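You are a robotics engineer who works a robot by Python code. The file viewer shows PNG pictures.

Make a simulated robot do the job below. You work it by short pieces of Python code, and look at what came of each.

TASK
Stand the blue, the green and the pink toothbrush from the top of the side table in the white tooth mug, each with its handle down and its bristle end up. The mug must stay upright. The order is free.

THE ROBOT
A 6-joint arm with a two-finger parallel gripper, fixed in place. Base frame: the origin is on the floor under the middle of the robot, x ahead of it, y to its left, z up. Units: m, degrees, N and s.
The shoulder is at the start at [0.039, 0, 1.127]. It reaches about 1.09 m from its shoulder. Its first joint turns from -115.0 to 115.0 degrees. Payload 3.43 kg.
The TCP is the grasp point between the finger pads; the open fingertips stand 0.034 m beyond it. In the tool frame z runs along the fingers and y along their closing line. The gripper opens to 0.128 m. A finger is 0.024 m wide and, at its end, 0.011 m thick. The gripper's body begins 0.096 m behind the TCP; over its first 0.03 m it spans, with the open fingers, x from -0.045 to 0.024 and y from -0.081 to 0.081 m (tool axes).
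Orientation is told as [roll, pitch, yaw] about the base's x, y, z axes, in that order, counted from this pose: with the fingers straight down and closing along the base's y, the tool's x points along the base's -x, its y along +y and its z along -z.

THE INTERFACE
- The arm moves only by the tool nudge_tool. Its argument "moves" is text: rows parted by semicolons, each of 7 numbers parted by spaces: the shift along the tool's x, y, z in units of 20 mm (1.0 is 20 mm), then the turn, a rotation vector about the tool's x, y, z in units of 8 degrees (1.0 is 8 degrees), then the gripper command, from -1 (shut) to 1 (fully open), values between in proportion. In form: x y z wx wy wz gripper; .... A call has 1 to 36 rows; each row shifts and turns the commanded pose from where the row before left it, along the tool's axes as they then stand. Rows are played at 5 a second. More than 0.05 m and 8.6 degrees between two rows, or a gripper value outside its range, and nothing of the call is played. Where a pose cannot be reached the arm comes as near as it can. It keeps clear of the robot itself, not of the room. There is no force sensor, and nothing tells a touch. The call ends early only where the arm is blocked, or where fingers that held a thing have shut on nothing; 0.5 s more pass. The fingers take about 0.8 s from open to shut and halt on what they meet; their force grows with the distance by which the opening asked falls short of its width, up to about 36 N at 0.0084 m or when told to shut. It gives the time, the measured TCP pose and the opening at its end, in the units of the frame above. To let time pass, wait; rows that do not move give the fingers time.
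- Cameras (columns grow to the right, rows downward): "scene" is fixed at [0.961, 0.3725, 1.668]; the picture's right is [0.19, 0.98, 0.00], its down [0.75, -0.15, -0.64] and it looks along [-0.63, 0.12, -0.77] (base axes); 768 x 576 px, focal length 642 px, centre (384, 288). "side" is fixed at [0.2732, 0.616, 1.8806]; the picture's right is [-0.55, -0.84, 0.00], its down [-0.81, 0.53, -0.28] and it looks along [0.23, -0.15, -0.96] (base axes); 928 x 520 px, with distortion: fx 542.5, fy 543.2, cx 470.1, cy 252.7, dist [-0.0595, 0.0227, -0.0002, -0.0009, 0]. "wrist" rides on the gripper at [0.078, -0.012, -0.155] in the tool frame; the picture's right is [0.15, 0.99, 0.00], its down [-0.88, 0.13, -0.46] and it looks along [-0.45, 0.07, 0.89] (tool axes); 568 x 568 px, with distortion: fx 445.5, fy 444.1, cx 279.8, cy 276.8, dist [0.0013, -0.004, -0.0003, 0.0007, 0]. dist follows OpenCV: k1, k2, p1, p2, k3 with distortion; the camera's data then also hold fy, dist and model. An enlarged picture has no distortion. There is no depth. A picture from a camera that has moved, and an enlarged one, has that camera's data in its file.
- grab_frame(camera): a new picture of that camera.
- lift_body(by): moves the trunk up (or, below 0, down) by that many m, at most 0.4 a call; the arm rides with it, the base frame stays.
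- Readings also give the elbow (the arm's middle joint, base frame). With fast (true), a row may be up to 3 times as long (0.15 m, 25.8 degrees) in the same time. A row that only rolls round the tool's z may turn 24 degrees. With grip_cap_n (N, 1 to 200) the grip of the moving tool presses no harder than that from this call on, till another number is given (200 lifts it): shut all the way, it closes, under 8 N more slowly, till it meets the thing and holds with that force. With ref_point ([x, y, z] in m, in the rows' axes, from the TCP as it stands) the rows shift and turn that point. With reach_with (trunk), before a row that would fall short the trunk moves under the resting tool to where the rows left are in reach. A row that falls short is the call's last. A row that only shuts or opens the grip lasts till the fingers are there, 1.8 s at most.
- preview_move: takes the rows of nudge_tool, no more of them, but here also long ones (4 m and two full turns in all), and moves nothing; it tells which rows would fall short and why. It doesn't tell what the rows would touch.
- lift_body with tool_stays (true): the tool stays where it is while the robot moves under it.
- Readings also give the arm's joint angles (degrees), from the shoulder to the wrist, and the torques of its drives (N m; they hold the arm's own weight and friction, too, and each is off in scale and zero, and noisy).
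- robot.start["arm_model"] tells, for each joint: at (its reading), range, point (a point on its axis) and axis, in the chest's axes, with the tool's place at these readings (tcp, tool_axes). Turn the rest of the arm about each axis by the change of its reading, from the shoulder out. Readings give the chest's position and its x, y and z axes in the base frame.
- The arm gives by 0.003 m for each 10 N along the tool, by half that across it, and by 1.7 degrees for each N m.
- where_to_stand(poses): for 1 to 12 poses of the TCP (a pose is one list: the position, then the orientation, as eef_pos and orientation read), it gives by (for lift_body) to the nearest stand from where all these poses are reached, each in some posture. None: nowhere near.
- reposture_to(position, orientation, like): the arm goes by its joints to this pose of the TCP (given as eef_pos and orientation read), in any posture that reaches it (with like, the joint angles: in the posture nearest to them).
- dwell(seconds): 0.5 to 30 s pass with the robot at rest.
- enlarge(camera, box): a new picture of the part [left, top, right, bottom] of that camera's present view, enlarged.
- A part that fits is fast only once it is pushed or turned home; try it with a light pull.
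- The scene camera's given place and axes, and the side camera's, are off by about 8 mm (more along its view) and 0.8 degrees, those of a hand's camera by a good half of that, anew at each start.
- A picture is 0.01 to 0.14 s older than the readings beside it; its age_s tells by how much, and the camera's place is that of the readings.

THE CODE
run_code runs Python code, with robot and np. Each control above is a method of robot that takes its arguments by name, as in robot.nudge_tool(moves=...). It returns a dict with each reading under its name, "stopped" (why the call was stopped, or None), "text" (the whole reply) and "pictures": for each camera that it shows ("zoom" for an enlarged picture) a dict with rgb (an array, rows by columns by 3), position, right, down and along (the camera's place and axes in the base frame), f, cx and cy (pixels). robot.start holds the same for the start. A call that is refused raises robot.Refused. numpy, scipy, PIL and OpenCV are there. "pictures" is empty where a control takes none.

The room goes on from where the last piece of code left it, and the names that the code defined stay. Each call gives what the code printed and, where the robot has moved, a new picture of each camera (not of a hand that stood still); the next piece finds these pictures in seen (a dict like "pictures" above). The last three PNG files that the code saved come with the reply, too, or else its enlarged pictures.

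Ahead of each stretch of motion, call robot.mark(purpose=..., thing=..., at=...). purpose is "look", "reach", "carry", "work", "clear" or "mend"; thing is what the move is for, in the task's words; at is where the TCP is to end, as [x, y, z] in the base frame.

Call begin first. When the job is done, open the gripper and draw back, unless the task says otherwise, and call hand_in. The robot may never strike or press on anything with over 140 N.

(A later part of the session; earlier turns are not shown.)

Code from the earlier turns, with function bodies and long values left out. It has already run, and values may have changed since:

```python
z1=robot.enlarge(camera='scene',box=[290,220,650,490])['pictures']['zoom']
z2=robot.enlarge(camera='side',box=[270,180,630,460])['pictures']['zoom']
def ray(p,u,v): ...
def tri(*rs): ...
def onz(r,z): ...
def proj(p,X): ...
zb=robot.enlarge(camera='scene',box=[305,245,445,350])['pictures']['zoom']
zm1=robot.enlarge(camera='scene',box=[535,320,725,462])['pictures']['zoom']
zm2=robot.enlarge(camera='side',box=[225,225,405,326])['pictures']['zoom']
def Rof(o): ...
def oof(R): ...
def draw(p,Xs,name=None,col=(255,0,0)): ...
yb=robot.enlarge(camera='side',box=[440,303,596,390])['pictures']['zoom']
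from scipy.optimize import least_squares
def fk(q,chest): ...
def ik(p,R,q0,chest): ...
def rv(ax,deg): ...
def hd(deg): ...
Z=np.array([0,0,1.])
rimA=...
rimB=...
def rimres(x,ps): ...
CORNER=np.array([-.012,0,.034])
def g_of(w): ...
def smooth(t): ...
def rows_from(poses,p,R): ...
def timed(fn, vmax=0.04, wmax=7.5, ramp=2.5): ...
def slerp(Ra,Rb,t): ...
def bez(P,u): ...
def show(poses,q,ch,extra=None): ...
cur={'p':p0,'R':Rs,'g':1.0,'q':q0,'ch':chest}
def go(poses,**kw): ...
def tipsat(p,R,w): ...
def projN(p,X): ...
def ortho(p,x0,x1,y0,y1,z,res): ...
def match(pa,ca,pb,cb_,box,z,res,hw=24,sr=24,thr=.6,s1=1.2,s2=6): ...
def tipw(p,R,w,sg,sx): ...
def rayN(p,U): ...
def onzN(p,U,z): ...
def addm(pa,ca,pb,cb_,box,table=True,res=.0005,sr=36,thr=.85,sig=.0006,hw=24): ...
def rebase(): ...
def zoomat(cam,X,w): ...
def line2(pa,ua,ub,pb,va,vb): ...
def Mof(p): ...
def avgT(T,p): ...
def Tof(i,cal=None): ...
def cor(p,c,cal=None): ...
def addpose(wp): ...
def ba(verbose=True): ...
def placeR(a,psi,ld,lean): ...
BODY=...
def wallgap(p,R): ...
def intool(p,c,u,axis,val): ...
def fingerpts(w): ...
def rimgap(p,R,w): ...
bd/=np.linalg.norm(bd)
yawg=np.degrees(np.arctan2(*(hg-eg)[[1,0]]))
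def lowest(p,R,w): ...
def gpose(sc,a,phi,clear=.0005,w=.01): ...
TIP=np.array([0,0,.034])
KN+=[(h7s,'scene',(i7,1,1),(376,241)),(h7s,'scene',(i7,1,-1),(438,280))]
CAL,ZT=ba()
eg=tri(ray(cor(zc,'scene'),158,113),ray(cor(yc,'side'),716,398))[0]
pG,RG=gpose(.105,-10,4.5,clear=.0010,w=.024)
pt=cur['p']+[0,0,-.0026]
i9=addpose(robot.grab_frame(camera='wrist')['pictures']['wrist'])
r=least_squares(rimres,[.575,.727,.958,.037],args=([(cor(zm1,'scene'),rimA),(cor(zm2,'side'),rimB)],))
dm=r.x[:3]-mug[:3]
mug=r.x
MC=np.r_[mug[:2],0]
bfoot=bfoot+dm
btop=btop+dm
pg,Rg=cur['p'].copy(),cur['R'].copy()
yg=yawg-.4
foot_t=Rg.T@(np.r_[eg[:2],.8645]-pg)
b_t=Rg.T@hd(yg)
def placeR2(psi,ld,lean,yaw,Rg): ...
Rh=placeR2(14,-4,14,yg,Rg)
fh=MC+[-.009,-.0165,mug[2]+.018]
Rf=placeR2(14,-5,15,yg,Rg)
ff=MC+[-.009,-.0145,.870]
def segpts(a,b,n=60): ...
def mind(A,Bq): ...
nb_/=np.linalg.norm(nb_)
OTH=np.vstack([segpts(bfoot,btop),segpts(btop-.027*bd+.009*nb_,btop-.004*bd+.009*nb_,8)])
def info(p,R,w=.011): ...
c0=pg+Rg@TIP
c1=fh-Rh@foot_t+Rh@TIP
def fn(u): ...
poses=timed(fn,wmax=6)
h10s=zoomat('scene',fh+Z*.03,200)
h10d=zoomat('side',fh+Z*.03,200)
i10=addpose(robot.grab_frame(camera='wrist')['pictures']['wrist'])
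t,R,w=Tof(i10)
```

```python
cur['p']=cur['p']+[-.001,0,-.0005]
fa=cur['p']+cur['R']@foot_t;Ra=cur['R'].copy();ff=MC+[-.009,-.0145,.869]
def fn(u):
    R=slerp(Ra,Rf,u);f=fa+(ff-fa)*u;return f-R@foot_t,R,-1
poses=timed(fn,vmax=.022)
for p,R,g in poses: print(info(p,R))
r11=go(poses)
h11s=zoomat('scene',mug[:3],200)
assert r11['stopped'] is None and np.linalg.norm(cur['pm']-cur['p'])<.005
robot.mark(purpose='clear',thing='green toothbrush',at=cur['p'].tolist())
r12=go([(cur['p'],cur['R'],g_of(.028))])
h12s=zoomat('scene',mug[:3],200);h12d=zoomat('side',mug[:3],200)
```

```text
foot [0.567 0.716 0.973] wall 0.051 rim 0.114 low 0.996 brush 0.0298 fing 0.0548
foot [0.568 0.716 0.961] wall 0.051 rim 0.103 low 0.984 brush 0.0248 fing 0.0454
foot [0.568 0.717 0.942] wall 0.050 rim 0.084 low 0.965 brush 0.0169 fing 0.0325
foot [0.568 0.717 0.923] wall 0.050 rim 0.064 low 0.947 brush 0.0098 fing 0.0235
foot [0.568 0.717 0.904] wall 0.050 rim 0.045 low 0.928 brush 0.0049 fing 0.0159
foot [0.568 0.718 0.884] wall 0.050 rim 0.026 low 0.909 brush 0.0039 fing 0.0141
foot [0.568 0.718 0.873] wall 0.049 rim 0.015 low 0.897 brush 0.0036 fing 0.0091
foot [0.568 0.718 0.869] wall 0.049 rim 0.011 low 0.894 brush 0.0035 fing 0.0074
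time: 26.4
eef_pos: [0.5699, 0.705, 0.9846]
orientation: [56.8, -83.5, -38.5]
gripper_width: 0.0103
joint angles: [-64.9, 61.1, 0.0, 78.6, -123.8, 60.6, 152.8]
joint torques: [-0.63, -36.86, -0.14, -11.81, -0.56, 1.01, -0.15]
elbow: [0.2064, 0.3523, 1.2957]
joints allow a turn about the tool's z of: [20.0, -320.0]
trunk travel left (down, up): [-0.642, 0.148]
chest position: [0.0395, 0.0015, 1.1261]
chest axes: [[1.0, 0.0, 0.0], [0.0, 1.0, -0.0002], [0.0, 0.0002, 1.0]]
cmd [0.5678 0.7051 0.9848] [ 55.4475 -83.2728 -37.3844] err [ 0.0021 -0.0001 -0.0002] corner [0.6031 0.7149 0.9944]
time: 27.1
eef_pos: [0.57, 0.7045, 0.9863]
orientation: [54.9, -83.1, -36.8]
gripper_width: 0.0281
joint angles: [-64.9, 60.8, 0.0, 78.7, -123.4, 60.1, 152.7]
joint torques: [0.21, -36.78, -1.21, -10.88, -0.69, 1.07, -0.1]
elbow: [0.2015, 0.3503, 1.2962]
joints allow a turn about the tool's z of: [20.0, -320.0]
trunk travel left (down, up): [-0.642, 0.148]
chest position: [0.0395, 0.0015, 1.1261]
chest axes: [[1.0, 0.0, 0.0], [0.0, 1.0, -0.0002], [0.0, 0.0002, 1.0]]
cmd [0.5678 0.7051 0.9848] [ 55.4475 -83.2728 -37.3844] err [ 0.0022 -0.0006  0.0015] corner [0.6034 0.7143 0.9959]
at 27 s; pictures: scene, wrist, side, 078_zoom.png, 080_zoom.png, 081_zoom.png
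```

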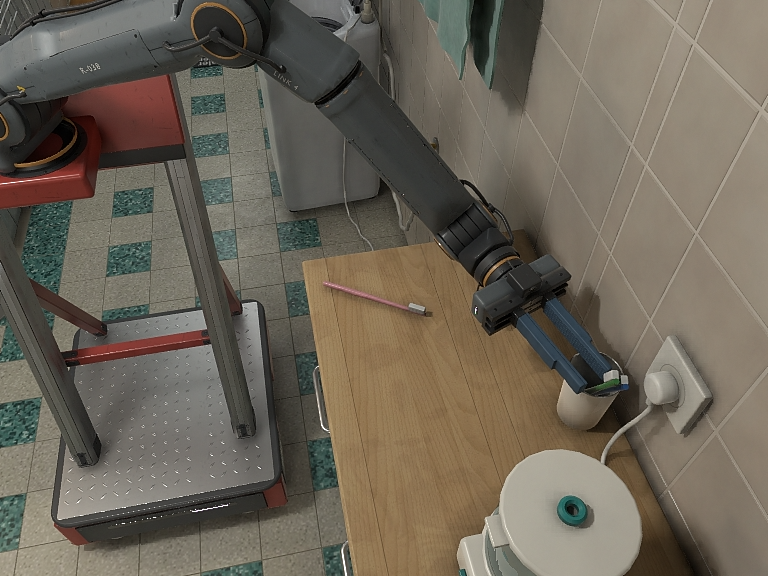

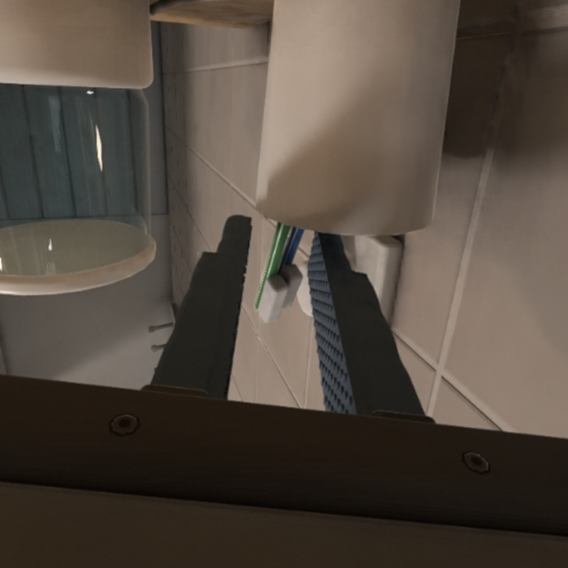

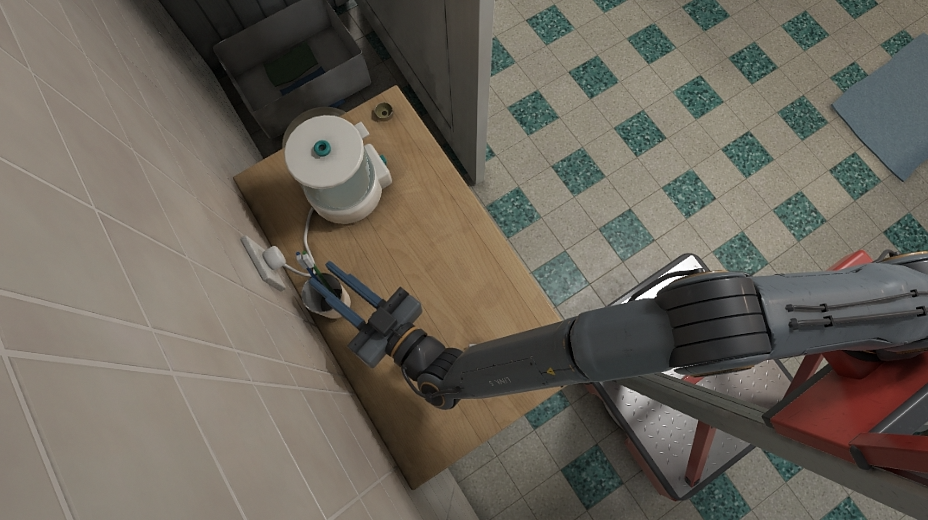

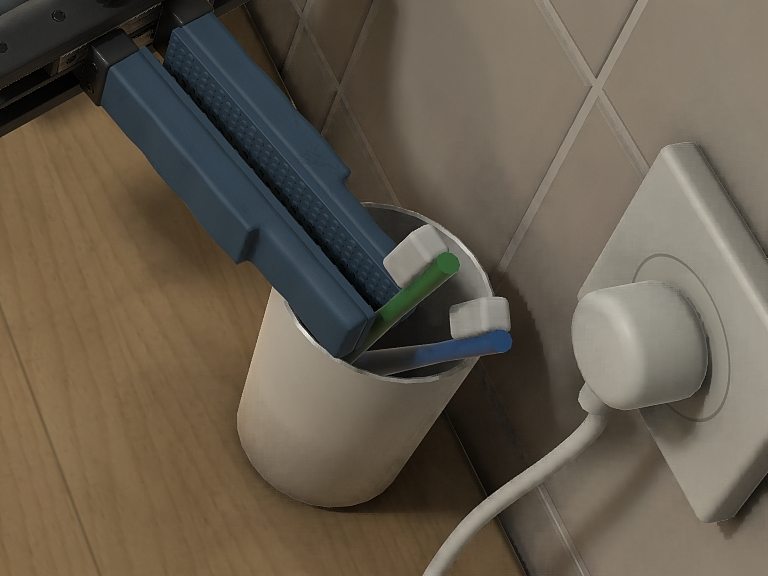

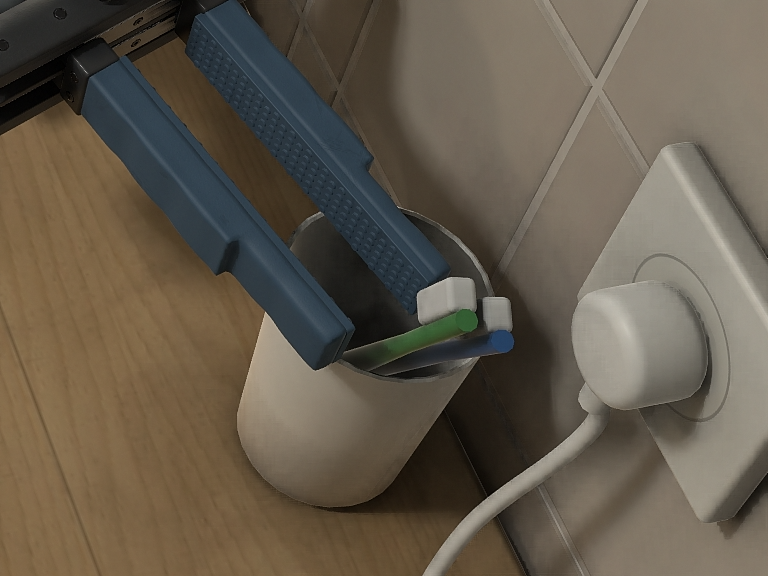

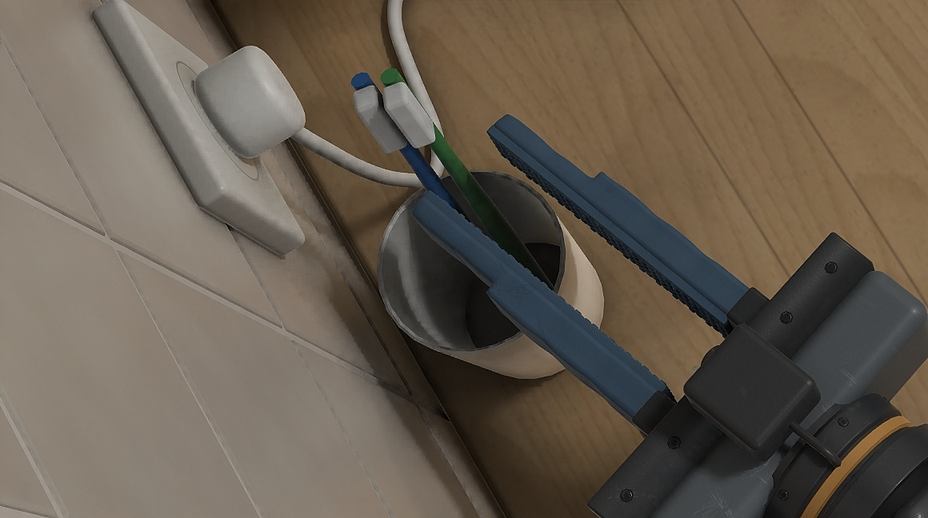

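```python
ep=tri(ray(cor(zb,'scene'),103,209),ray(cor(yb,'side'),727,259))[0];hp_=tri(ray(cor(zb,'scene'),617,337),ray(cor(yb,'side'),214,258))[0]
yawp=np.degrees(np.arctan2(*(hp_-ep)[[1,0]]));print(ep,hp_,yawp)
RP=Rof([0,25,yawp]);cP=ep+hd(yawp)*.131;cP[2]=.8605;pP=cP-RP@CORNER
cur['p']=cur['p']+[.001,0,.0005]
Ra=cur['R'].copy();c0=cur['p']+Ra@TIP;c1=pP+RP@TIP+Z*.03
def fn(u):
    R=slerp(Ra,RP,.6*smooth(u/.95)+.4*min(1,u/.95));c=bez([c0,c0-Ra[:,2]*.10+Z*.04,c1+[.02,.02,.12],c1],u)
    return c-R@TIP,R,g_of(.028+.006*smooth((u-.3)/.2))
poses=timed(fn,vmax=.04,wmax=7);show(poses,cur['q'],cur['ch'],lambda p,R:'wall %.3f rim %.3f low %.3f'%(wallgap(p,R),rimgap(p,R,.028),(p+BODY@R.T)[:,2].min()))
q=cur['q'];dq=[]
for p,R,g in poses:
    q2,e=ik(p,R,q,cur['ch']);dq.append(np.abs(q2-q).max());q=q2
pv=robot.preview_move(moves=rows_from(poses,cur['p'],cur['R']))['text'];print(pv,max(dq))
assert 'every row' in pv and max(dq)<20 and min(wallgap(p,R) for p,R,g in poses)>.02 and min(rimgap(p,R,.028) for p,R,g in poses)>.009
robot.mark(purpose='reach',thing='pink toothbrush',at=pP.tolist())
r13=go(poses)
h13w=zoomat('wrist',c1,300);h13s=zoomat('scene',c1-hd(yawp)*.03,150);h13d=zoomat('side',mug[:3],156)
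```

```text
[0.2732 0.4148 0.8628] [0.3606 0.5515 0.8752] 57.39036144050407
[0.596 0.713 0.998] [ 46. -83. -28.] -0.56 [ -65.   59.   81. -123.   60.  152.]  wall 0.053 rim 0.014 low 0.901
[0.579 0.706 1.005] [ 23. -81.  -4.] -0.56 [ -66.   55.   85. -121.   57.  150.]  wall 0.063 rim 0.022 low 0.921
[0.558 0.695 1.011] [  5. -75.  15.] -0.56 [ -67.   50.   90. -117.   51.  145.]  wall 0.076 rim 0.030 low 0.949
[0.54  0.685 1.015] [ -2. -69.  24.] -0.56 [ -67.   45.   94. -112.   45.  138.]  wall 0.087 rim 0.042 low 0.975
[0.524 0.674 1.017] [ -5. -62.  29.] -0.56 [ -67.   41.   96. -104.   39.  129.]  wall 0.097 rim 0.060 low 1.000
[0.509 0.664 1.017] [ -7. -56.  33.] -0.56 [-66.  38.  97. -94.  34. 117.]  wall 0.105 rim 0.078 low 1.023
[0.494 0.654 1.017] [ -8. -49.  35.] -0.55 [-66.  35.  97. -80.  31. 101.]  wall 0.113 rim 0.093 low 1.045
[0.481 0.643 1.015] [ -9. -43.  37.] -0.52 [-65.  33.  97. -64.  30.  83.]  wall 0.121 rim 0.107 low 1.066
[0.467 0.633 1.012] [ -9. -36.  39.] -0.49 [-65.  32.  96. -48.  31.  66.]  wall 0.127 rim 0.122 low 1.086
[0.454 0.622 1.009] [ -9. -29.  41.] -0.47 [-64.  32.  94. -35.  35.  51.]  wall 0.133 rim 0.137 low 1.095
[0.441 0.612 1.004] [ -9. -23.  43.] -0.47 [-63.  32.  92. -25.  40.  39.]  wall 0.138 rim 0.152 low 1.100
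[0.428 0.601 0.998] [ -8. -16.  45.] -0.47 [-62.  33.  90. -18.  46.  30.]  wall 0.142 rim 0.168 low 1.104
[0.416 0.59  0.991] [-7. -9. 46.] -0.47 [-62.  34.  87. -12.  52.  23.]  wall 0.146 rim 0.182 low 1.105
[0.403 0.58  0.983] [-7. -3. 48.] -0.47 [-61.  36.  84.  -8.  59.  17.]  wall 0.148 rim 0.196 low 1.103
[0.39  0.568 0.973] [-5.  4. 50.] -0.47 [-60.  38.  82.  -5.  65.  13.]  wall 0.148 rim 0.211 low 1.096
[0.378 0.557 0.961] [-4. 10. 52.] -0.47 [-60.  41.  79.  -3.  71.   9.]  wall 0.148 rim 0.223 low 1.080
[0.365 0.545 0.944] [-3. 17. 54.] -0.47 [-60.  44.  76.  -1.  76.   6.]  wall 0.148 rim 0.228 low 1.058
[0.352 0.533 0.92 ] [-1. 23. 57.] -0.47 [-59.  48.  74.   0.  81.   3.]  wall 0.149 rim 0.224 low 1.026
[0.345 0.527 0.898] [ 0. 25. 57.] -0.47 [-59.  50.  75.   1.  81.   2.]  wall 0.152 rim 0.221 low 1.002
[0.344 0.525 0.891] [ 0. 25. 57.] -0.47 [-59.  50.  75.   1.  80.   2.]  wall 0.154 rim 0.222 low 0.994
every row is in reach 17.872630383753418
time: 31.6
eef_pos: [0.3458, 0.5298, 0.9269]
orientation: [-0.1, 25.0, 57.4]
gripper_width: 0.0331
joint angles: [-59.5, 50.7, 0.0, 74.3, 0.9, 80.0, 1.9]
joint torques: [-0.39, -34.83, -0.36, -10.52, -0.04, 0.4, 0.02]
elbow: [0.2182, 0.3034, 1.3616]
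joints allow a turn about the tool's z of: [170.0, -170.0]
trunk travel left (down, up): [-0.642, 0.148]
chest position: [0.0394, 0.0015, 1.1261]
chest axes: [[1.0, 0.0, 0.0], [0.0, 1.0, -0.0001], [0.0, 0.0001, 1.0]]
cmd [0.3457 0.5281 0.9264] [ 0.     25.     57.3904] err [0.0001 0.0017 0.0005] corner [0.344  0.5268 0.891 ]
at 32 s; pictures: scene, wrist, side, 086_zoom.png, 087_zoom.png, 088_zoom.png
```

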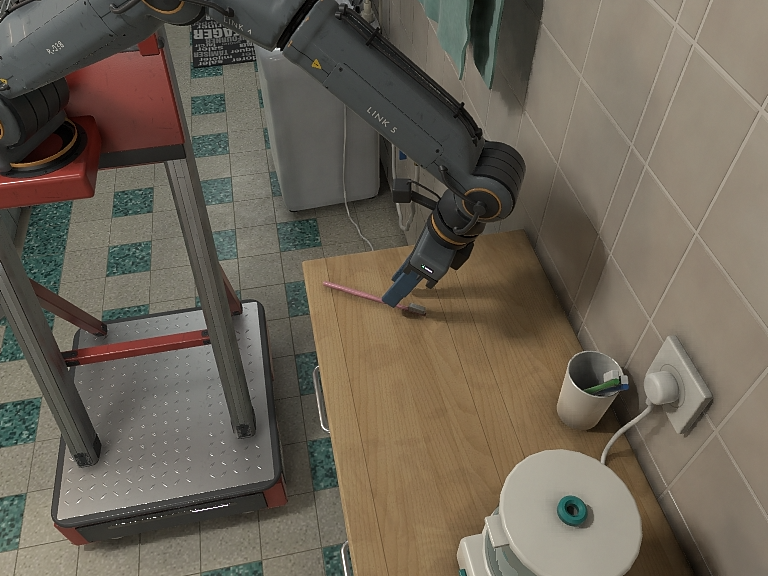

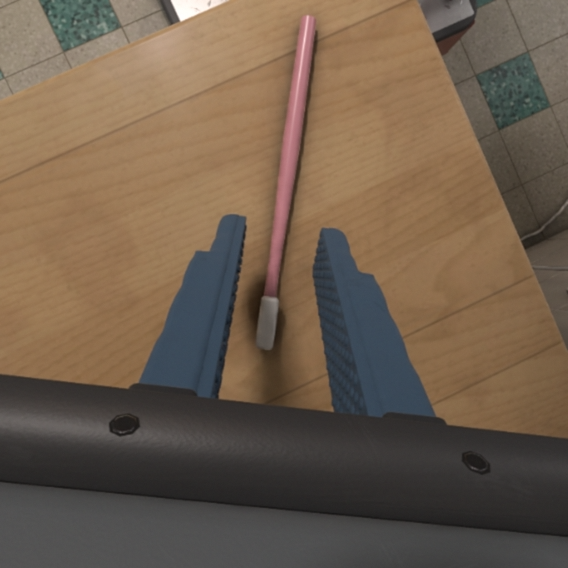

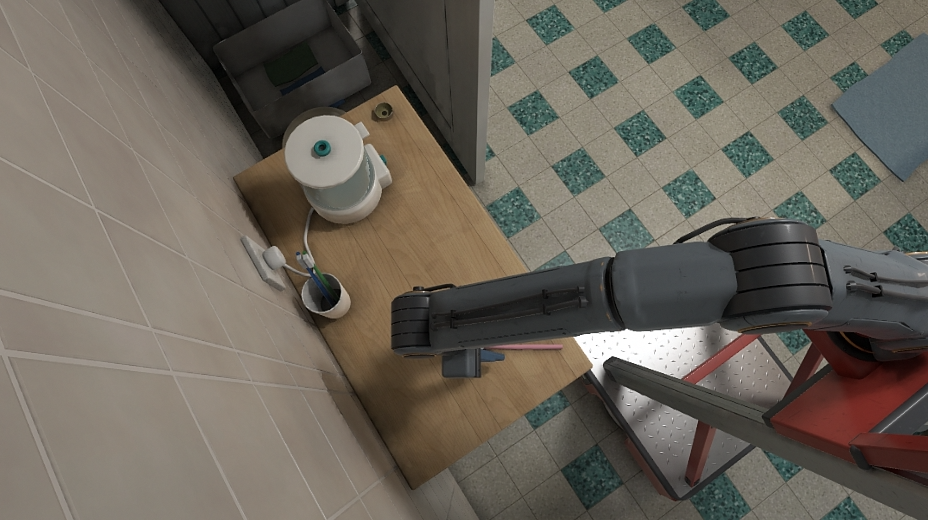

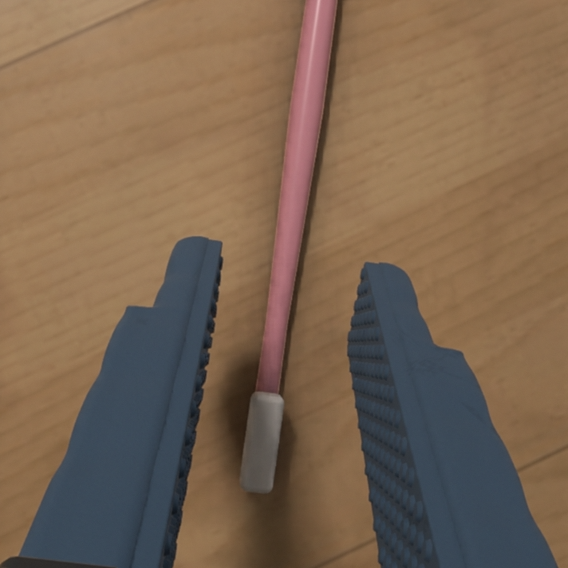

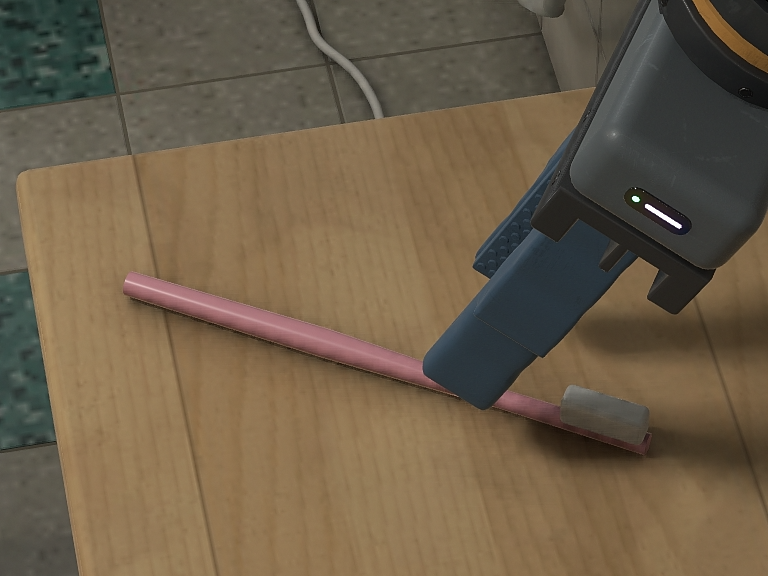

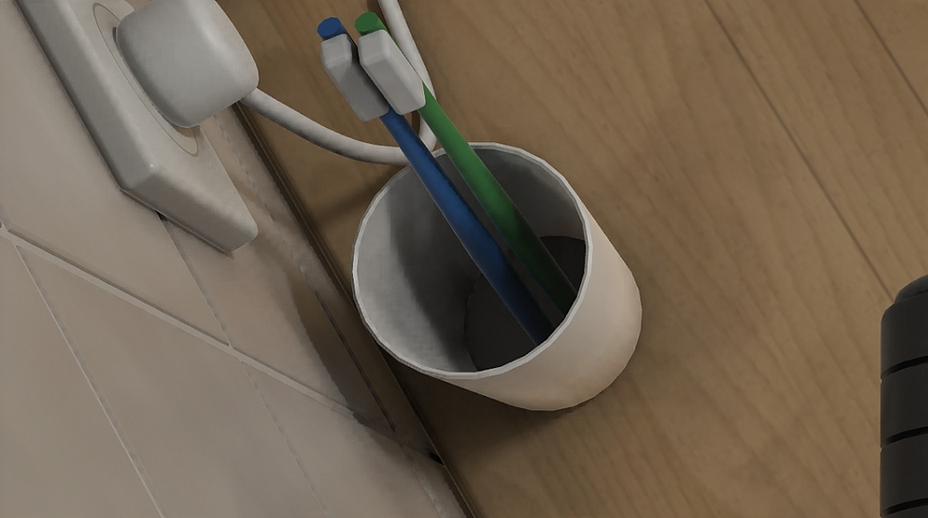

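```python
P13=dict(seen);i13=addpose(P13['wrist'])
print([(sg,sx,projN(cor(h13s,'scene'),tipw(*Tof(i13),sg,sx)).round(1).tolist()) for sg in(-1,1) for sx in(-1,1)])
bx=(.20,.56,.37,.66)
addm(P13['wrist'],'wrist',z1,'scene',bx,sr=12,thr=.8);addm(P13['wrist'],'wrist',z2,'side',bx,sr=12,thr=.8)
KN+=[(h13s,'scene',(i13,1,1),(472,266))]
CAL,ZT=ba(False)
t,R,w=Tof(i13);print('true-cmd',t-cur['p'],oof(R),'lowest above table',lowest(t,R,w)-ZT)
ep,e_=tri(ray(cor(h13s,'scene'),127,284),ray(cor(yb,'side'),727,259),ray(cor(P13['wrist'],'wrist'),308,16));np_=onz(ray(cor(h13w,'wrist'),268,388),.864)
print(ep,e_,np.degrees(np.arctan2(*(np_-ep)[[1,0]])));c=t+R@CORNER-ep;print(c@hd(yawp),c@hd(yawp+90))
```

```text
[(-1, -1, [497.6, 382.5]), (-1, 1, [432.7, 342.3]), (1, -1, [536.2, 302.4]), (1, 1, [472.8, 262.7])]
wrist scene 163 [ 0.0016 -0.0005]
wrist side 164 [ 0.0014 -0.0005]

 ({'scene': array([-0.0002,  0.0067,  0.0019,  0.0073,  0.0078,  0.0025]), 'side': array([-0.0044, -0.0015, -0.0044, -0.0013, -0.0007, -0.0025]), 'wrist': array([-0.0007, -0.0004, -0.0029,  0.0048,  0.0049, -0.0031]), 0: array([-0.0009,  0.    , -0.0003, -0.0005, -0.0009,  0.0001]), 1: array([-0.0003,  0.0002, -0.0001, -0.0011,  0.0004,  0.0008]), 2: array([ 0.0004,  0.0006,  0.    , -0.0001,  0.0003, -0.0001]), 3: array([ 0.,  0.,  0., -0.,  0., -0.]), 4: array([ 0.,  0., -0.,  0., -0., -0.]), 5: array([-0.0001, -0.001 ,  0.0004, -0.0005,  0.0001,  0.0004]), 6: array([-0., -0., -0.,  0., -0.,  0.]), 7: array([-0., -0., -0., -0.,  0., -0.]), 8: array([-0.,  0., -0., -0.,  0.,  0.]), 9: array([ 0.0011, -0.0002, -0.    , -0.0003, -0.0003, -0.0011])}, np.float64(0.8594419342359818)) sd zt 0.00035212986824126655 sd rel 0.0002906033465496616
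true-cmd [ 0.0016  0.002  -0.0002] [-0.1    25.0188 57.2607] lowest above table 0.030813137407569857
[0.2731 0.4147 0.8635] [0.0010216077853528705, 0.00045308929303194235, 0.0009313676639973666] 57.298996315883805
0.1336798763590406 -0.00038316333348070725
at 32 s; pictures: none, as the robot has not moved
```

```python
cur['p'],cur['R']=t.copy(),R.copy()
yawp=57.3;cP=ep+hd(yawp)*.131;cP[2]=ZT+.0006;pP=cP-R@CORNER;pa=cur['p'].copy()
poses=[(pa+(pP-pa)*u,R,g_of(w_)) for u,w_ in((.25,.033),(.65,.033),(.92,.028),(1,.024))]+[(pP,R,-1)]
r14=go(poses)
h14w=zoomat('wrist',cP,300);h14s=zoomat('scene',cP-hd(yawp)*.03,150);h14m=zoomat('scene',mug[:3],160)
i14=addpose(robot.grab_frame(camera='wrist')['pictures']['wrist']);t,R,w=Tof(i14);print(t-cur['p'],lowest(t,R,w)-ZT)
```

```text
time: 33.4
eef_pos: [0.3444, 0.5277, 0.8971]
orientation: [-0.2, 25.0, 57.3]
gripper_width: 0.0101
joint angles: [-59.6, 52.6, 0.0, 75.1, 0.9, 77.3, 1.9]
joint torques: [-0.97, -34.34, -0.06, -11.31, -0.03, 0.67, -0.06]
elbow: [0.2191, 0.3087, 1.3492]
joints allow a turn about the tool's z of: [170.0, -170.0]
trunk travel left (down, up): [-0.642, 0.148]
chest position: [0.0395, 0.0015, 1.1261]
chest axes: [[1.0, 0.0, 0.0], [0.0, 1.0, -0.0002], [0.0, 0.0002, 1.0]]
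cmd [0.3457 0.5279 0.8959] [-0.1    25.0188 57.2607] err [-0.0013 -0.0002  0.0012] corner [0.3426 0.5247 0.8612]
[-0.0013 -0.0004  0.0006] 0.0011711184484541892
at 33 s; pictures: scene, wrist, side, 092_zoom.png, 093_zoom.png, 094_zoom.png
```

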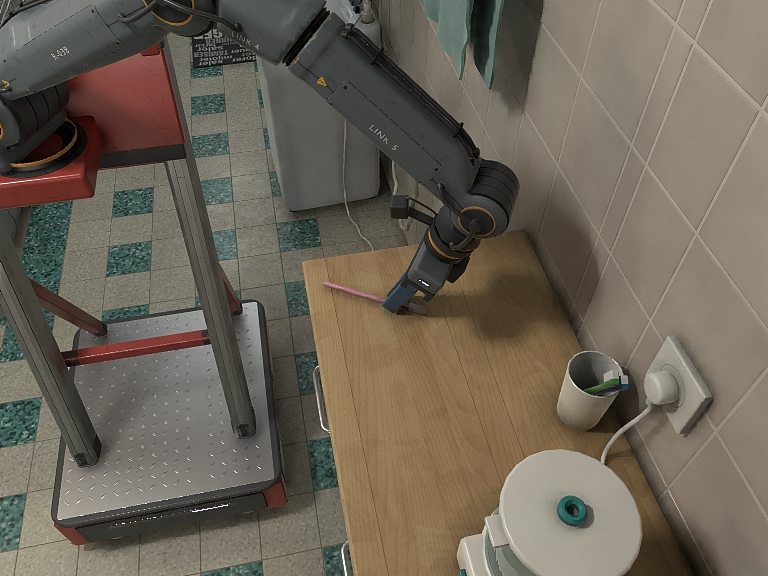

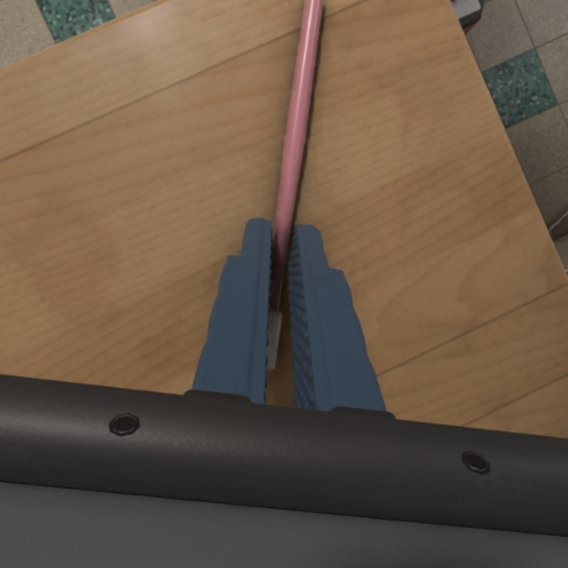

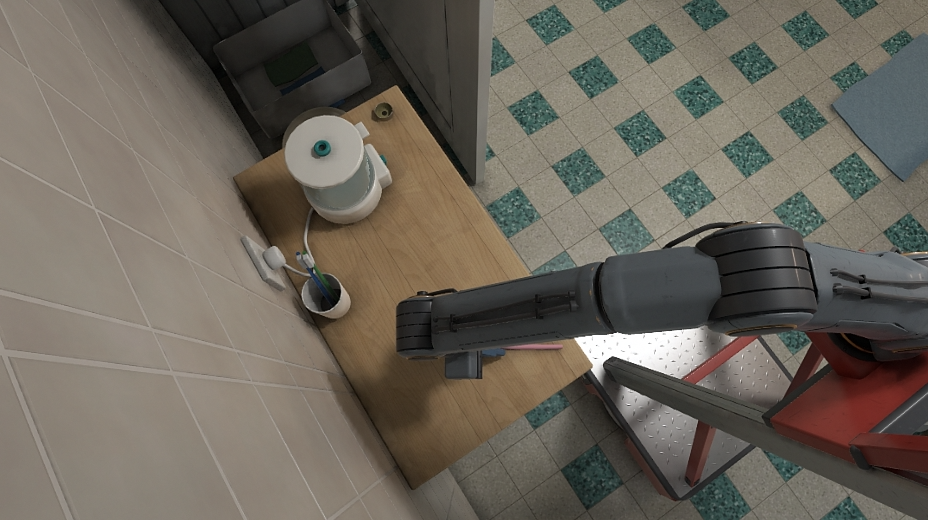

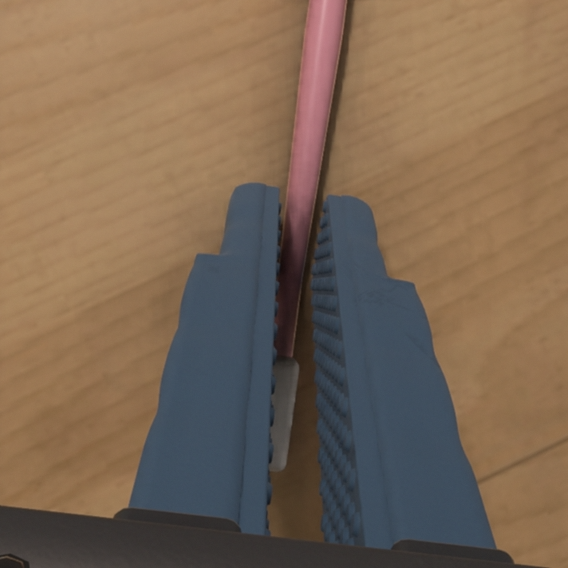

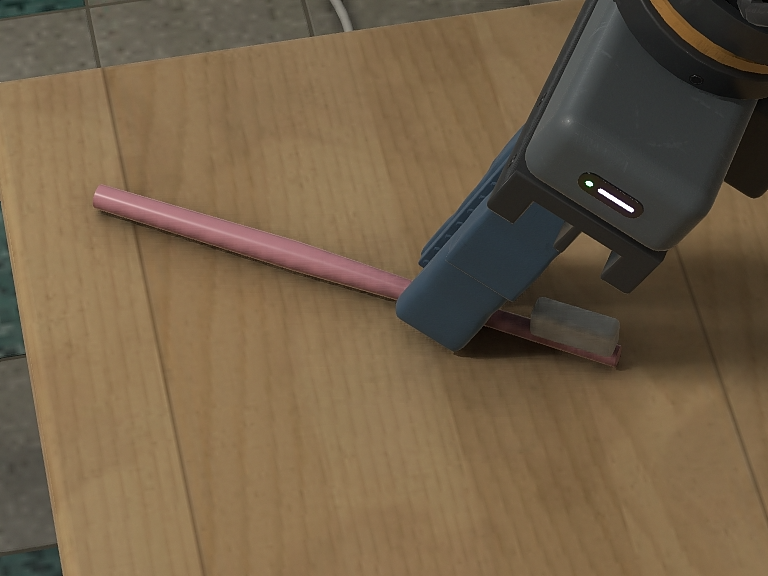

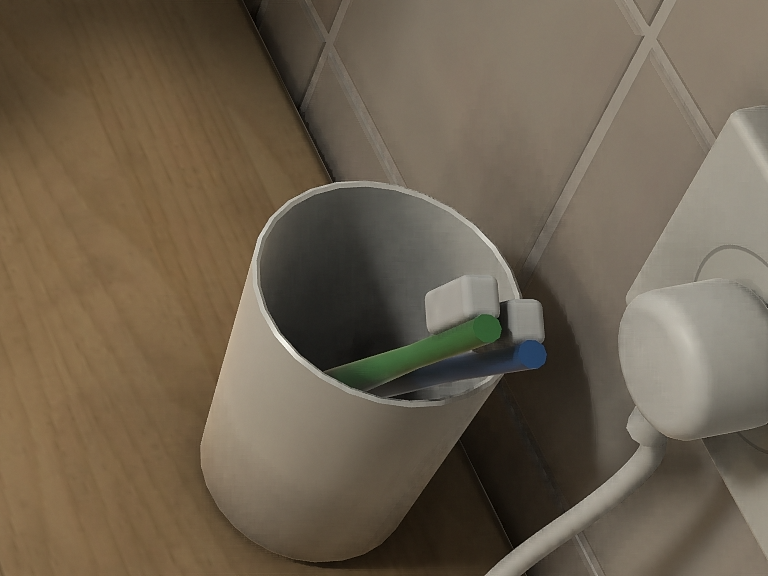

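```python
cs,cd=cor(h14m,'scene'),cor(h13d,'side')
r=least_squares(rimres,[.575,.727,.958,.037],args=([(cor(zm1,'scene'),rimA),(cor(zm2,'side'),rimB)],));mug=r.x;MC=np.r_[mug[:2],0]
print(mug,rimres(mug,[(cs,[(254,260),(350,181),(430,406)]),(cd,[(353,270),(480,142),(592,250),(470,379)])]))
oth=[]
for a,b,c_,d in(((531,355),(385,391),(331,26),(540,335)),((487,329),(345,378),(368,22),(565,300))):
    top=tri(ray(cs,*a),ray(cd,*c_))[0];L=line2(cs,a,b,cd,c_,d);dd=top-L[1];dd/=np.linalg.norm(dd);n_=np.cross(np.cross(dd,Z),dd);n_/=np.linalg.norm(n_)
    print(top-MC,top-.177*dd-MC,np.degrees(np.arccos(dd[2])))
    oth+=[segpts(top-.177*dd,top),segpts(top-.027*dd+.009*n_,top-.004*dd+.009*n_,8)]
OTH=np.vstack(oth)
cur['p']=cur['p']+[-.0006,0,.0003];pg,Rg=cur['p'].copy(),cur['R'].copy()
foot_t=Rg.T@(np.r_[ep[:2],.8642]-pg);b_t=Rg.T@hd(yawp);print(foot_t,b_t)
Rh=placeR2(20,-8,13,yawp,Rg);fh=MC+[-.008,.017,mug[2]+.018]
Rf=placeR2(20,-9,15,yawp,Rg);ff=MC+[-.009,.0160,.868]
c0=pg+Rg@TIP;c1=fh-Rh@foot_t+Rh@TIP
def fn(u):
    R=slerp(Rg,Rh,smooth((u-.03)/.90));c=bez([c0,c0+[0,0,.13],c1+[-.13,-.08,.01],c1+[-.022,-.008,.035],c1],u)
    return c-R@TIP,R,-1
poses=timed(fn,wmax=7);show(poses+[(ff-Rf@foot_t,Rf,-1)],cur['q'],cur['ch'],info);print(info(ff-Rf@foot_t,Rf,.026))
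pv=robot.preview_move(moves=rows_from(poses+[(ff-Rf@foot_t,Rf,-1)],cur['p'],cur['R']))['text'];print(pv)
assert 'every row' in pv and min(wallgap(p,R) for p,R,g in poses)>.02 and all((p+R@foot_t)[2]>.972 for p,R,g in poses[-6:])
robot.mark(purpose='carry',thing='pink toothbrush',at=(ff-Rf@foot_t).tolist())
r15=go(poses)
h15s=zoomat('scene',fh+Z*.03,200);h15d=zoomat('side',fh+Z*.03,200)
i15=addpose(robot.grab_frame(camera='wrist')['pictures']['wrist']);t,R,w=Tof(i15)
print(t-cur['p'],'foot',t+R@foot_t-MC)
for p,c in((h15s,'scene'),(h15d,'side')): print(c,projN(cor(p,c),np.array([t+R@foot_t,t+R@(foot_t+.176*b_t)])))
```

```text
[0.5774 0.7328 0.9589 0.0356] [-0.0005 -0.0005  0.0008 -0.0008  0.0004  0.0003  0.    ]
[ 0.0598 -0.0068  1.0231] [-0.0167  0.0036  0.8639] 25.88445964850337
[ 0.0533 -0.0165  1.0277] [-0.0189 -0.0099  0.8662] 24.178239571440823
[ 0.108  -0.0005  0.0858] [-0.9062 -0.0001 -0.4229]
[0.343 0.525 0.868] [-0. 25. 57.] -1.00 [-60.  52.  75.   1.  78.   2.]  foot [0.273 0.415 0.872] wall 0.153 rim 0.220 low 0.972 brush 0.2371 fing 0.2530
[0.346 0.528 0.89 ] [-0. 25. 57.] -1.00 [-59.  51.  75.   1.  80.   2.]  foot [0.275 0.418 0.893] wall 0.151 rim 0.221 low 0.994 brush 0.2351 fing 0.2568
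[0.355 0.538 0.925] [-1. 22. 56.] -1.00 [-59.  48.  73.   1.  81.   3.]  foot [0.282 0.429 0.923] wall 0.145 rim 0.224 low 1.032 brush 0.2288 fing 0.2578
[0.369 0.553 0.957] [-2. 18. 53.] -1.00 [-59.  46.  72.  -0.  80.   6.]  foot [0.294 0.447 0.945] wall 0.138 rim 0.224 low 1.070 brush 0.2200 fing 0.2546
[0.387 0.571 0.986] [-3. 12. 50.] -1.00 [-59.  43.  71.  -1.  78.   9.]  foot [0.308 0.47  0.961] wall 0.131 rim 0.212 low 1.104 brush 0.2081 fing 0.2463
[0.404 0.588 1.008] [-4.  6. 48.] -1.00 [-59.  41.  71.  -2.  75.  12.]  foot [0.322 0.493 0.97 ] wall 0.125 rim 0.195 low 1.132 brush 0.1951 fing 0.2311
[0.42  0.604 1.027] [-4.  0. 45.] -1.00 [-59.  40.  71.  -4.  71.  16.]  foot [0.338 0.516 0.976] wall 0.119 rim 0.180 low 1.152 brush 0.1783 fing 0.2145
[0.437 0.62  1.044] [-4. -6. 42.] -1.00 [-60.  39.  71.  -6.  66.  20.]  foot [0.355 0.539 0.981] wall 0.113 rim 0.167 low 1.165 brush 0.1655 fing 0.1957
[0.453 0.635 1.058] [ -4. -12.  40.] -1.00 [-60.  37.  72.  -9.  62.  25.]  foot [0.373 0.563 0.984] wall 0.104 rim 0.157 low 1.174 brush 0.1547 fing 0.1787
[0.47  0.649 1.071] [ -4. -17.  37.] -1.00 [-61.  37.  72. -12.  57.  30.]  foot [0.393 0.587 0.986] wall 0.095 rim 0.150 low 1.180 brush 0.1458 fing 0.1633
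[0.486 0.663 1.083] [ -3. -23.  34.] -1.00 [-61.  36.  73. -17.  52.  36.]  foot [0.413 0.611 0.988] wall 0.086 rim 0.146 low 1.185 brush 0.1396 fing 0.1481
[0.502 0.677 1.093] [ -2. -29.  31.] -1.00 [-62.  36.  74. -22.  48.  43.]  foot [0.435 0.635 0.989] wall 0.077 rim 0.144 low 1.187 brush 0.1331 fing 0.1339
[0.519 0.691 1.102] [ -0. -35.  27.] -1.00 [-62.  37.  74. -29.  43.  51.]  foot [0.459 0.659 0.991] wall 0.068 rim 0.140 low 1.181 brush 0.1210 fing 0.1211
[0.537 0.705 1.109] [  2. -41.  23.] -1.00 [-62.  38.  73. -37.  40.  61.]  foot [0.484 0.683 0.992] wall 0.058 rim 0.138 low 1.168 brush 0.1039 fing 0.1098
[0.556 0.719 1.114] [  5. -46.  19.] -1.00 [-63.  40.  73. -47.  38.  72.]  foot [0.511 0.708 0.992] wall 0.046 rim 0.138 low 1.153 brush 0.0804 fing 0.0977
[0.579 0.735 1.116] [  9. -52.  13.] -1.00 [-63.  43.  70. -57.  36.  84.]  foot [0.544 0.734 0.99 ] wall 0.032 rim 0.137 low 1.133 brush 0.0530 fing 0.0792
[0.597 0.745 1.109] [ 10. -53.  11.] -1.00 [-62.  46.  67. -58.  36.  86.]  foot [0.565 0.748 0.982] wall 0.022 rim 0.131 low 1.121 brush 0.0388 fing 0.0637
[0.602 0.748 1.104] [ 10. -53.  11.] -1.00 [-62.  47.  66. -58.  36.  85.]  foot [0.569 0.75  0.977] wall 0.020 rim 0.125 low 1.115 brush 0.0350 fing 0.0572
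[0.605 0.745 0.993] [ 12. -51.  10.] -1.00 [-61.  53.  69. -68.  30.  99.]  foot [0.568 0.749 0.868] wall 0.023 rim 0.019 low 1.010 brush 0.0027 fing 0.0050
foot [0.568 0.749 0.868] wall 0.023 rim 0.015 low 1.010 brush 0.0027 fing -0.0004
every row is in reach
time: 37.6
eef_pos: [0.5694, 0.7334, 1.1118]
orientation: [9.7, -52.9, 11.5]
gripper_width: 0.0098
joint angles: [-62.1, 46.7, 0.0, 65.8, -58.5, 36.0, 85.4]
joint torques: [0.46, -36.17, -0.51, -12.2, -0.81, -0.38, -0.13]
elbow: [0.1952, 0.2951, 1.3825]
joints allow a turn about the tool's z of: [80.0, -260.0]
trunk travel left (down, up): [-0.642, 0.148]
chest position: [0.0394, 0.0015, 1.1261]
chest axes: [[1.0, 0.0, 0.0], [0.0, 1.0, -0.0002], [0.0, 0.0002, 1.0]]
cmd [0.5697 0.7351 1.1141] [ 10.0768 -53.0231  11.219 ] err [-0.0003 -0.0017 -0.0023] corner [0.6015 0.7458 1.1012]
[-0.0006 -0.0019 -0.0023] foot [-0.0088  0.0145  0.9745]
scene [[350.5257 345.1675]
 [564.6917 112.2421]]
side [[502.3056 274.3054]
 [302.2947  56.1271]]
at 38 s; pictures: scene, wrist, side, 099_zoom.png, 100_zoom.png
```

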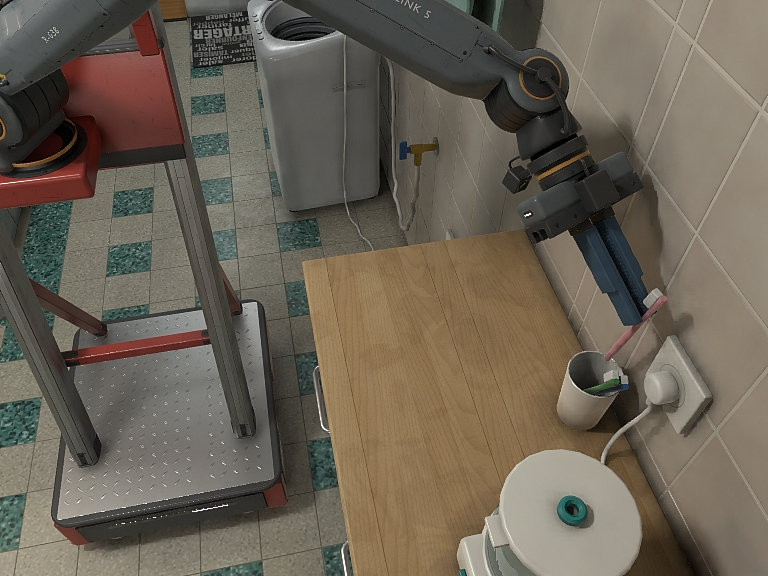

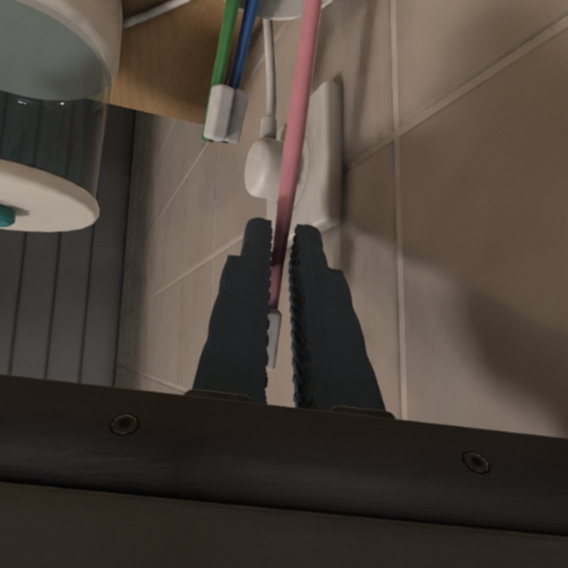

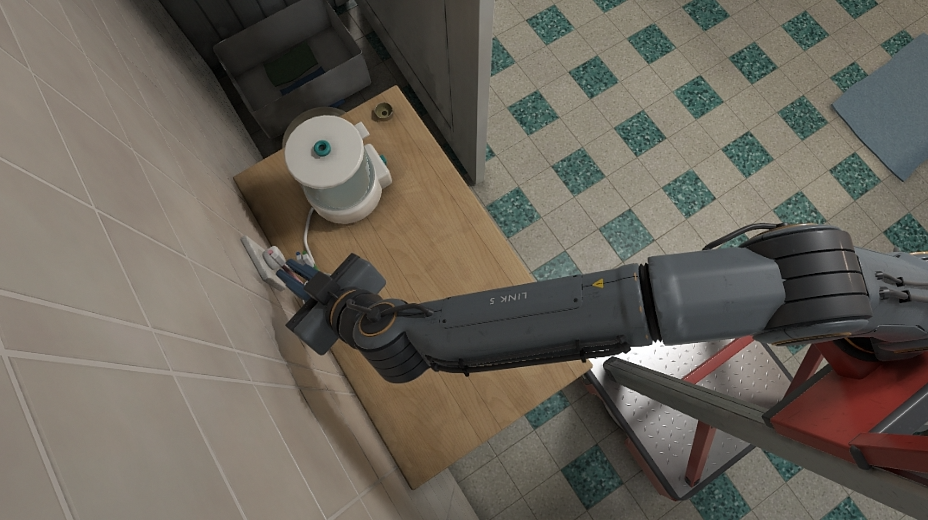

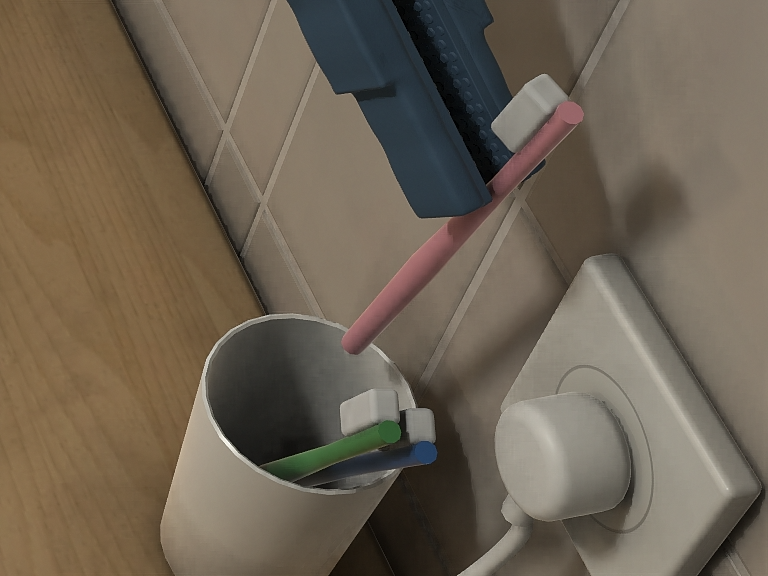

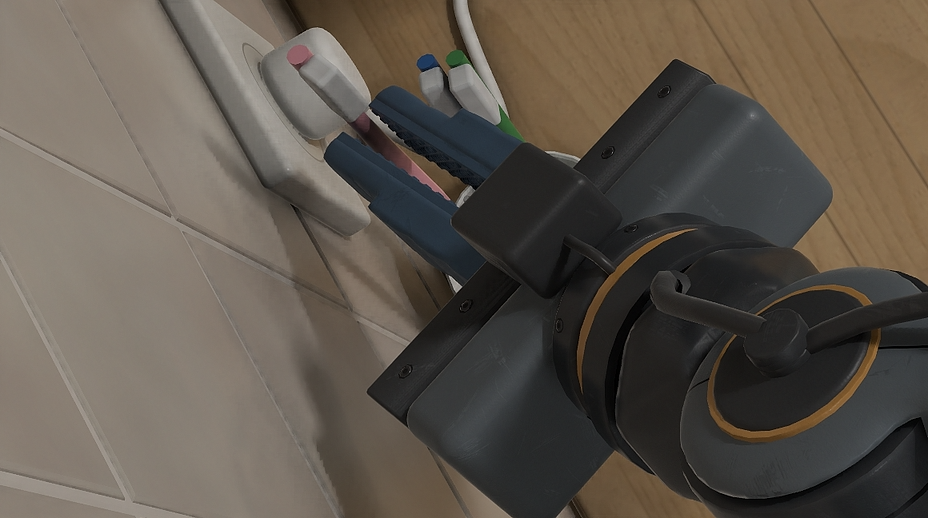

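```python
cur['p']=cur['p']+[0,-.0010,-.0012]
Rf=placeR2(21,-6,11,yawp,Rg);ff=MC+[-.008,.0168,.868]
fa=cur['p']+cur['R']@foot_t;Ra=cur['R'].copy()
def fn(u):
    R=slerp(Ra,Rf,min(1,u*1.4));f=fa+(ff-fa)*u;return f-R@foot_t,R,-1
poses=timed(fn,vmax=.022)
for p,R,g in poses: print(info(p,R))
print(info(p,R,.024))
assert mind(p+fingerpts(.024)@R.T,OTH)-.0055>.002 and wallgap(p,R)>.018
r16=go(poses)
h16s=zoomat('scene',mug[:3],200)
assert r16['stopped'] is None and np.linalg.norm(cur['pm']-cur['p'])<.005
robot.mark(purpose='clear',thing='pink toothbrush',at=cur['p'].tolist())
r17=go([(cur['p'],cur['R'],g_of(.024))])
h17s=zoomat('scene',mug[:3],200);h17d=zoomat('side',mug[:3],200)
```

```text
foot [0.569 0.749 0.972] wall 0.021 rim 0.120 low 1.110 brush 0.0325 fing 0.0528
foot [0.569 0.749 0.96 ] wall 0.021 rim 0.109 low 1.098 brush 0.0278 fing 0.0437
foot [0.569 0.749 0.941] wall 0.021 rim 0.090 low 1.078 brush 0.0202 fing 0.0316
foot [0.569 0.749 0.922] wall 0.020 rim 0.072 low 1.057 brush 0.0131 fing 0.0234
foot [0.569 0.749 0.903] wall 0.020 rim 0.053 low 1.037 brush 0.0071 fing 0.0172
foot [0.569 0.749 0.883] wall 0.020 rim 0.034 low 1.017 brush 0.0038 fing 0.0109
foot [0.569 0.75  0.872] wall 0.020 rim 0.023 low 1.006 brush 0.0038 fing 0.0102
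foot [0.569 0.75  0.868] wall 0.020 rim 0.019 low 1.002 brush 0.0038 fing 0.0117
foot [0.569 0.75  0.868] wall 0.020 rim 0.019 low 1.002 brush 0.0038 fing 0.0077
time: 39.5
eef_pos: [0.5639, 0.7363, 1.0082]
orientation: [9.2, -54.8, 12.9]
gripper_width: 0.0098
joint angles: [-62.7, 52.9, 0.0, 70.5, -76.7, 31.9, 105.3]
joint torques: [-0.1, -36.79, -0.53, -12.94, -0.47, 0.02, -0.19]
elbow: [0.2049, 0.3212, 1.3483]
joints allow a turn about the tool's z of: [60.0, -270.0]
trunk travel left (down, up): [-0.642, 0.148]
chest position: [0.0395, 0.0015, 1.1261]
chest axes: [[1.0, 0.0, 0.0], [0.0, 1.0, -0.0002], [0.0, 0.0002, 1.0]]
cmd [0.5653 0.7359 1.0052] [  8.6197 -54.8418  13.4186] err [-0.0014  0.0004  0.003 ] corner [0.5962 0.7493 0.9987]
time: 40.2
eef_pos: [0.5638, 0.7365, 1.008]
orientation: [9.2, -54.8, 12.9]
gripper_width: 0.0237
joint angles: [-62.8, 52.9, 0.0, 70.5, -76.7, 31.9, 105.3]
joint torques: [-0.35, -36.58, -0.06, -12.7, -0.74, -0.01, -0.04]
elbow: [0.2027, 0.3191, 1.3485]
joints allow a turn about the tool's z of: [60.0, -270.0]
trunk travel left (down, up): [-0.642, 0.148]
chest position: [0.0395, 0.0015, 1.1261]
chest axes: [[1.0, 0.0, 0.0], [0.0, 1.0, -0.0002], [0.0, 0.0002, 1.0]]
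cmd [0.5653 0.7359 1.0052] [  8.6197 -54.8418  13.4186] err [-0.0015  0.0006  0.0028] corner [0.5961 0.7495 0.9985]
at 40 s; pictures: scene, wrist, side, 104_zoom.png, 106_zoom.png, 107_zoom.png
```

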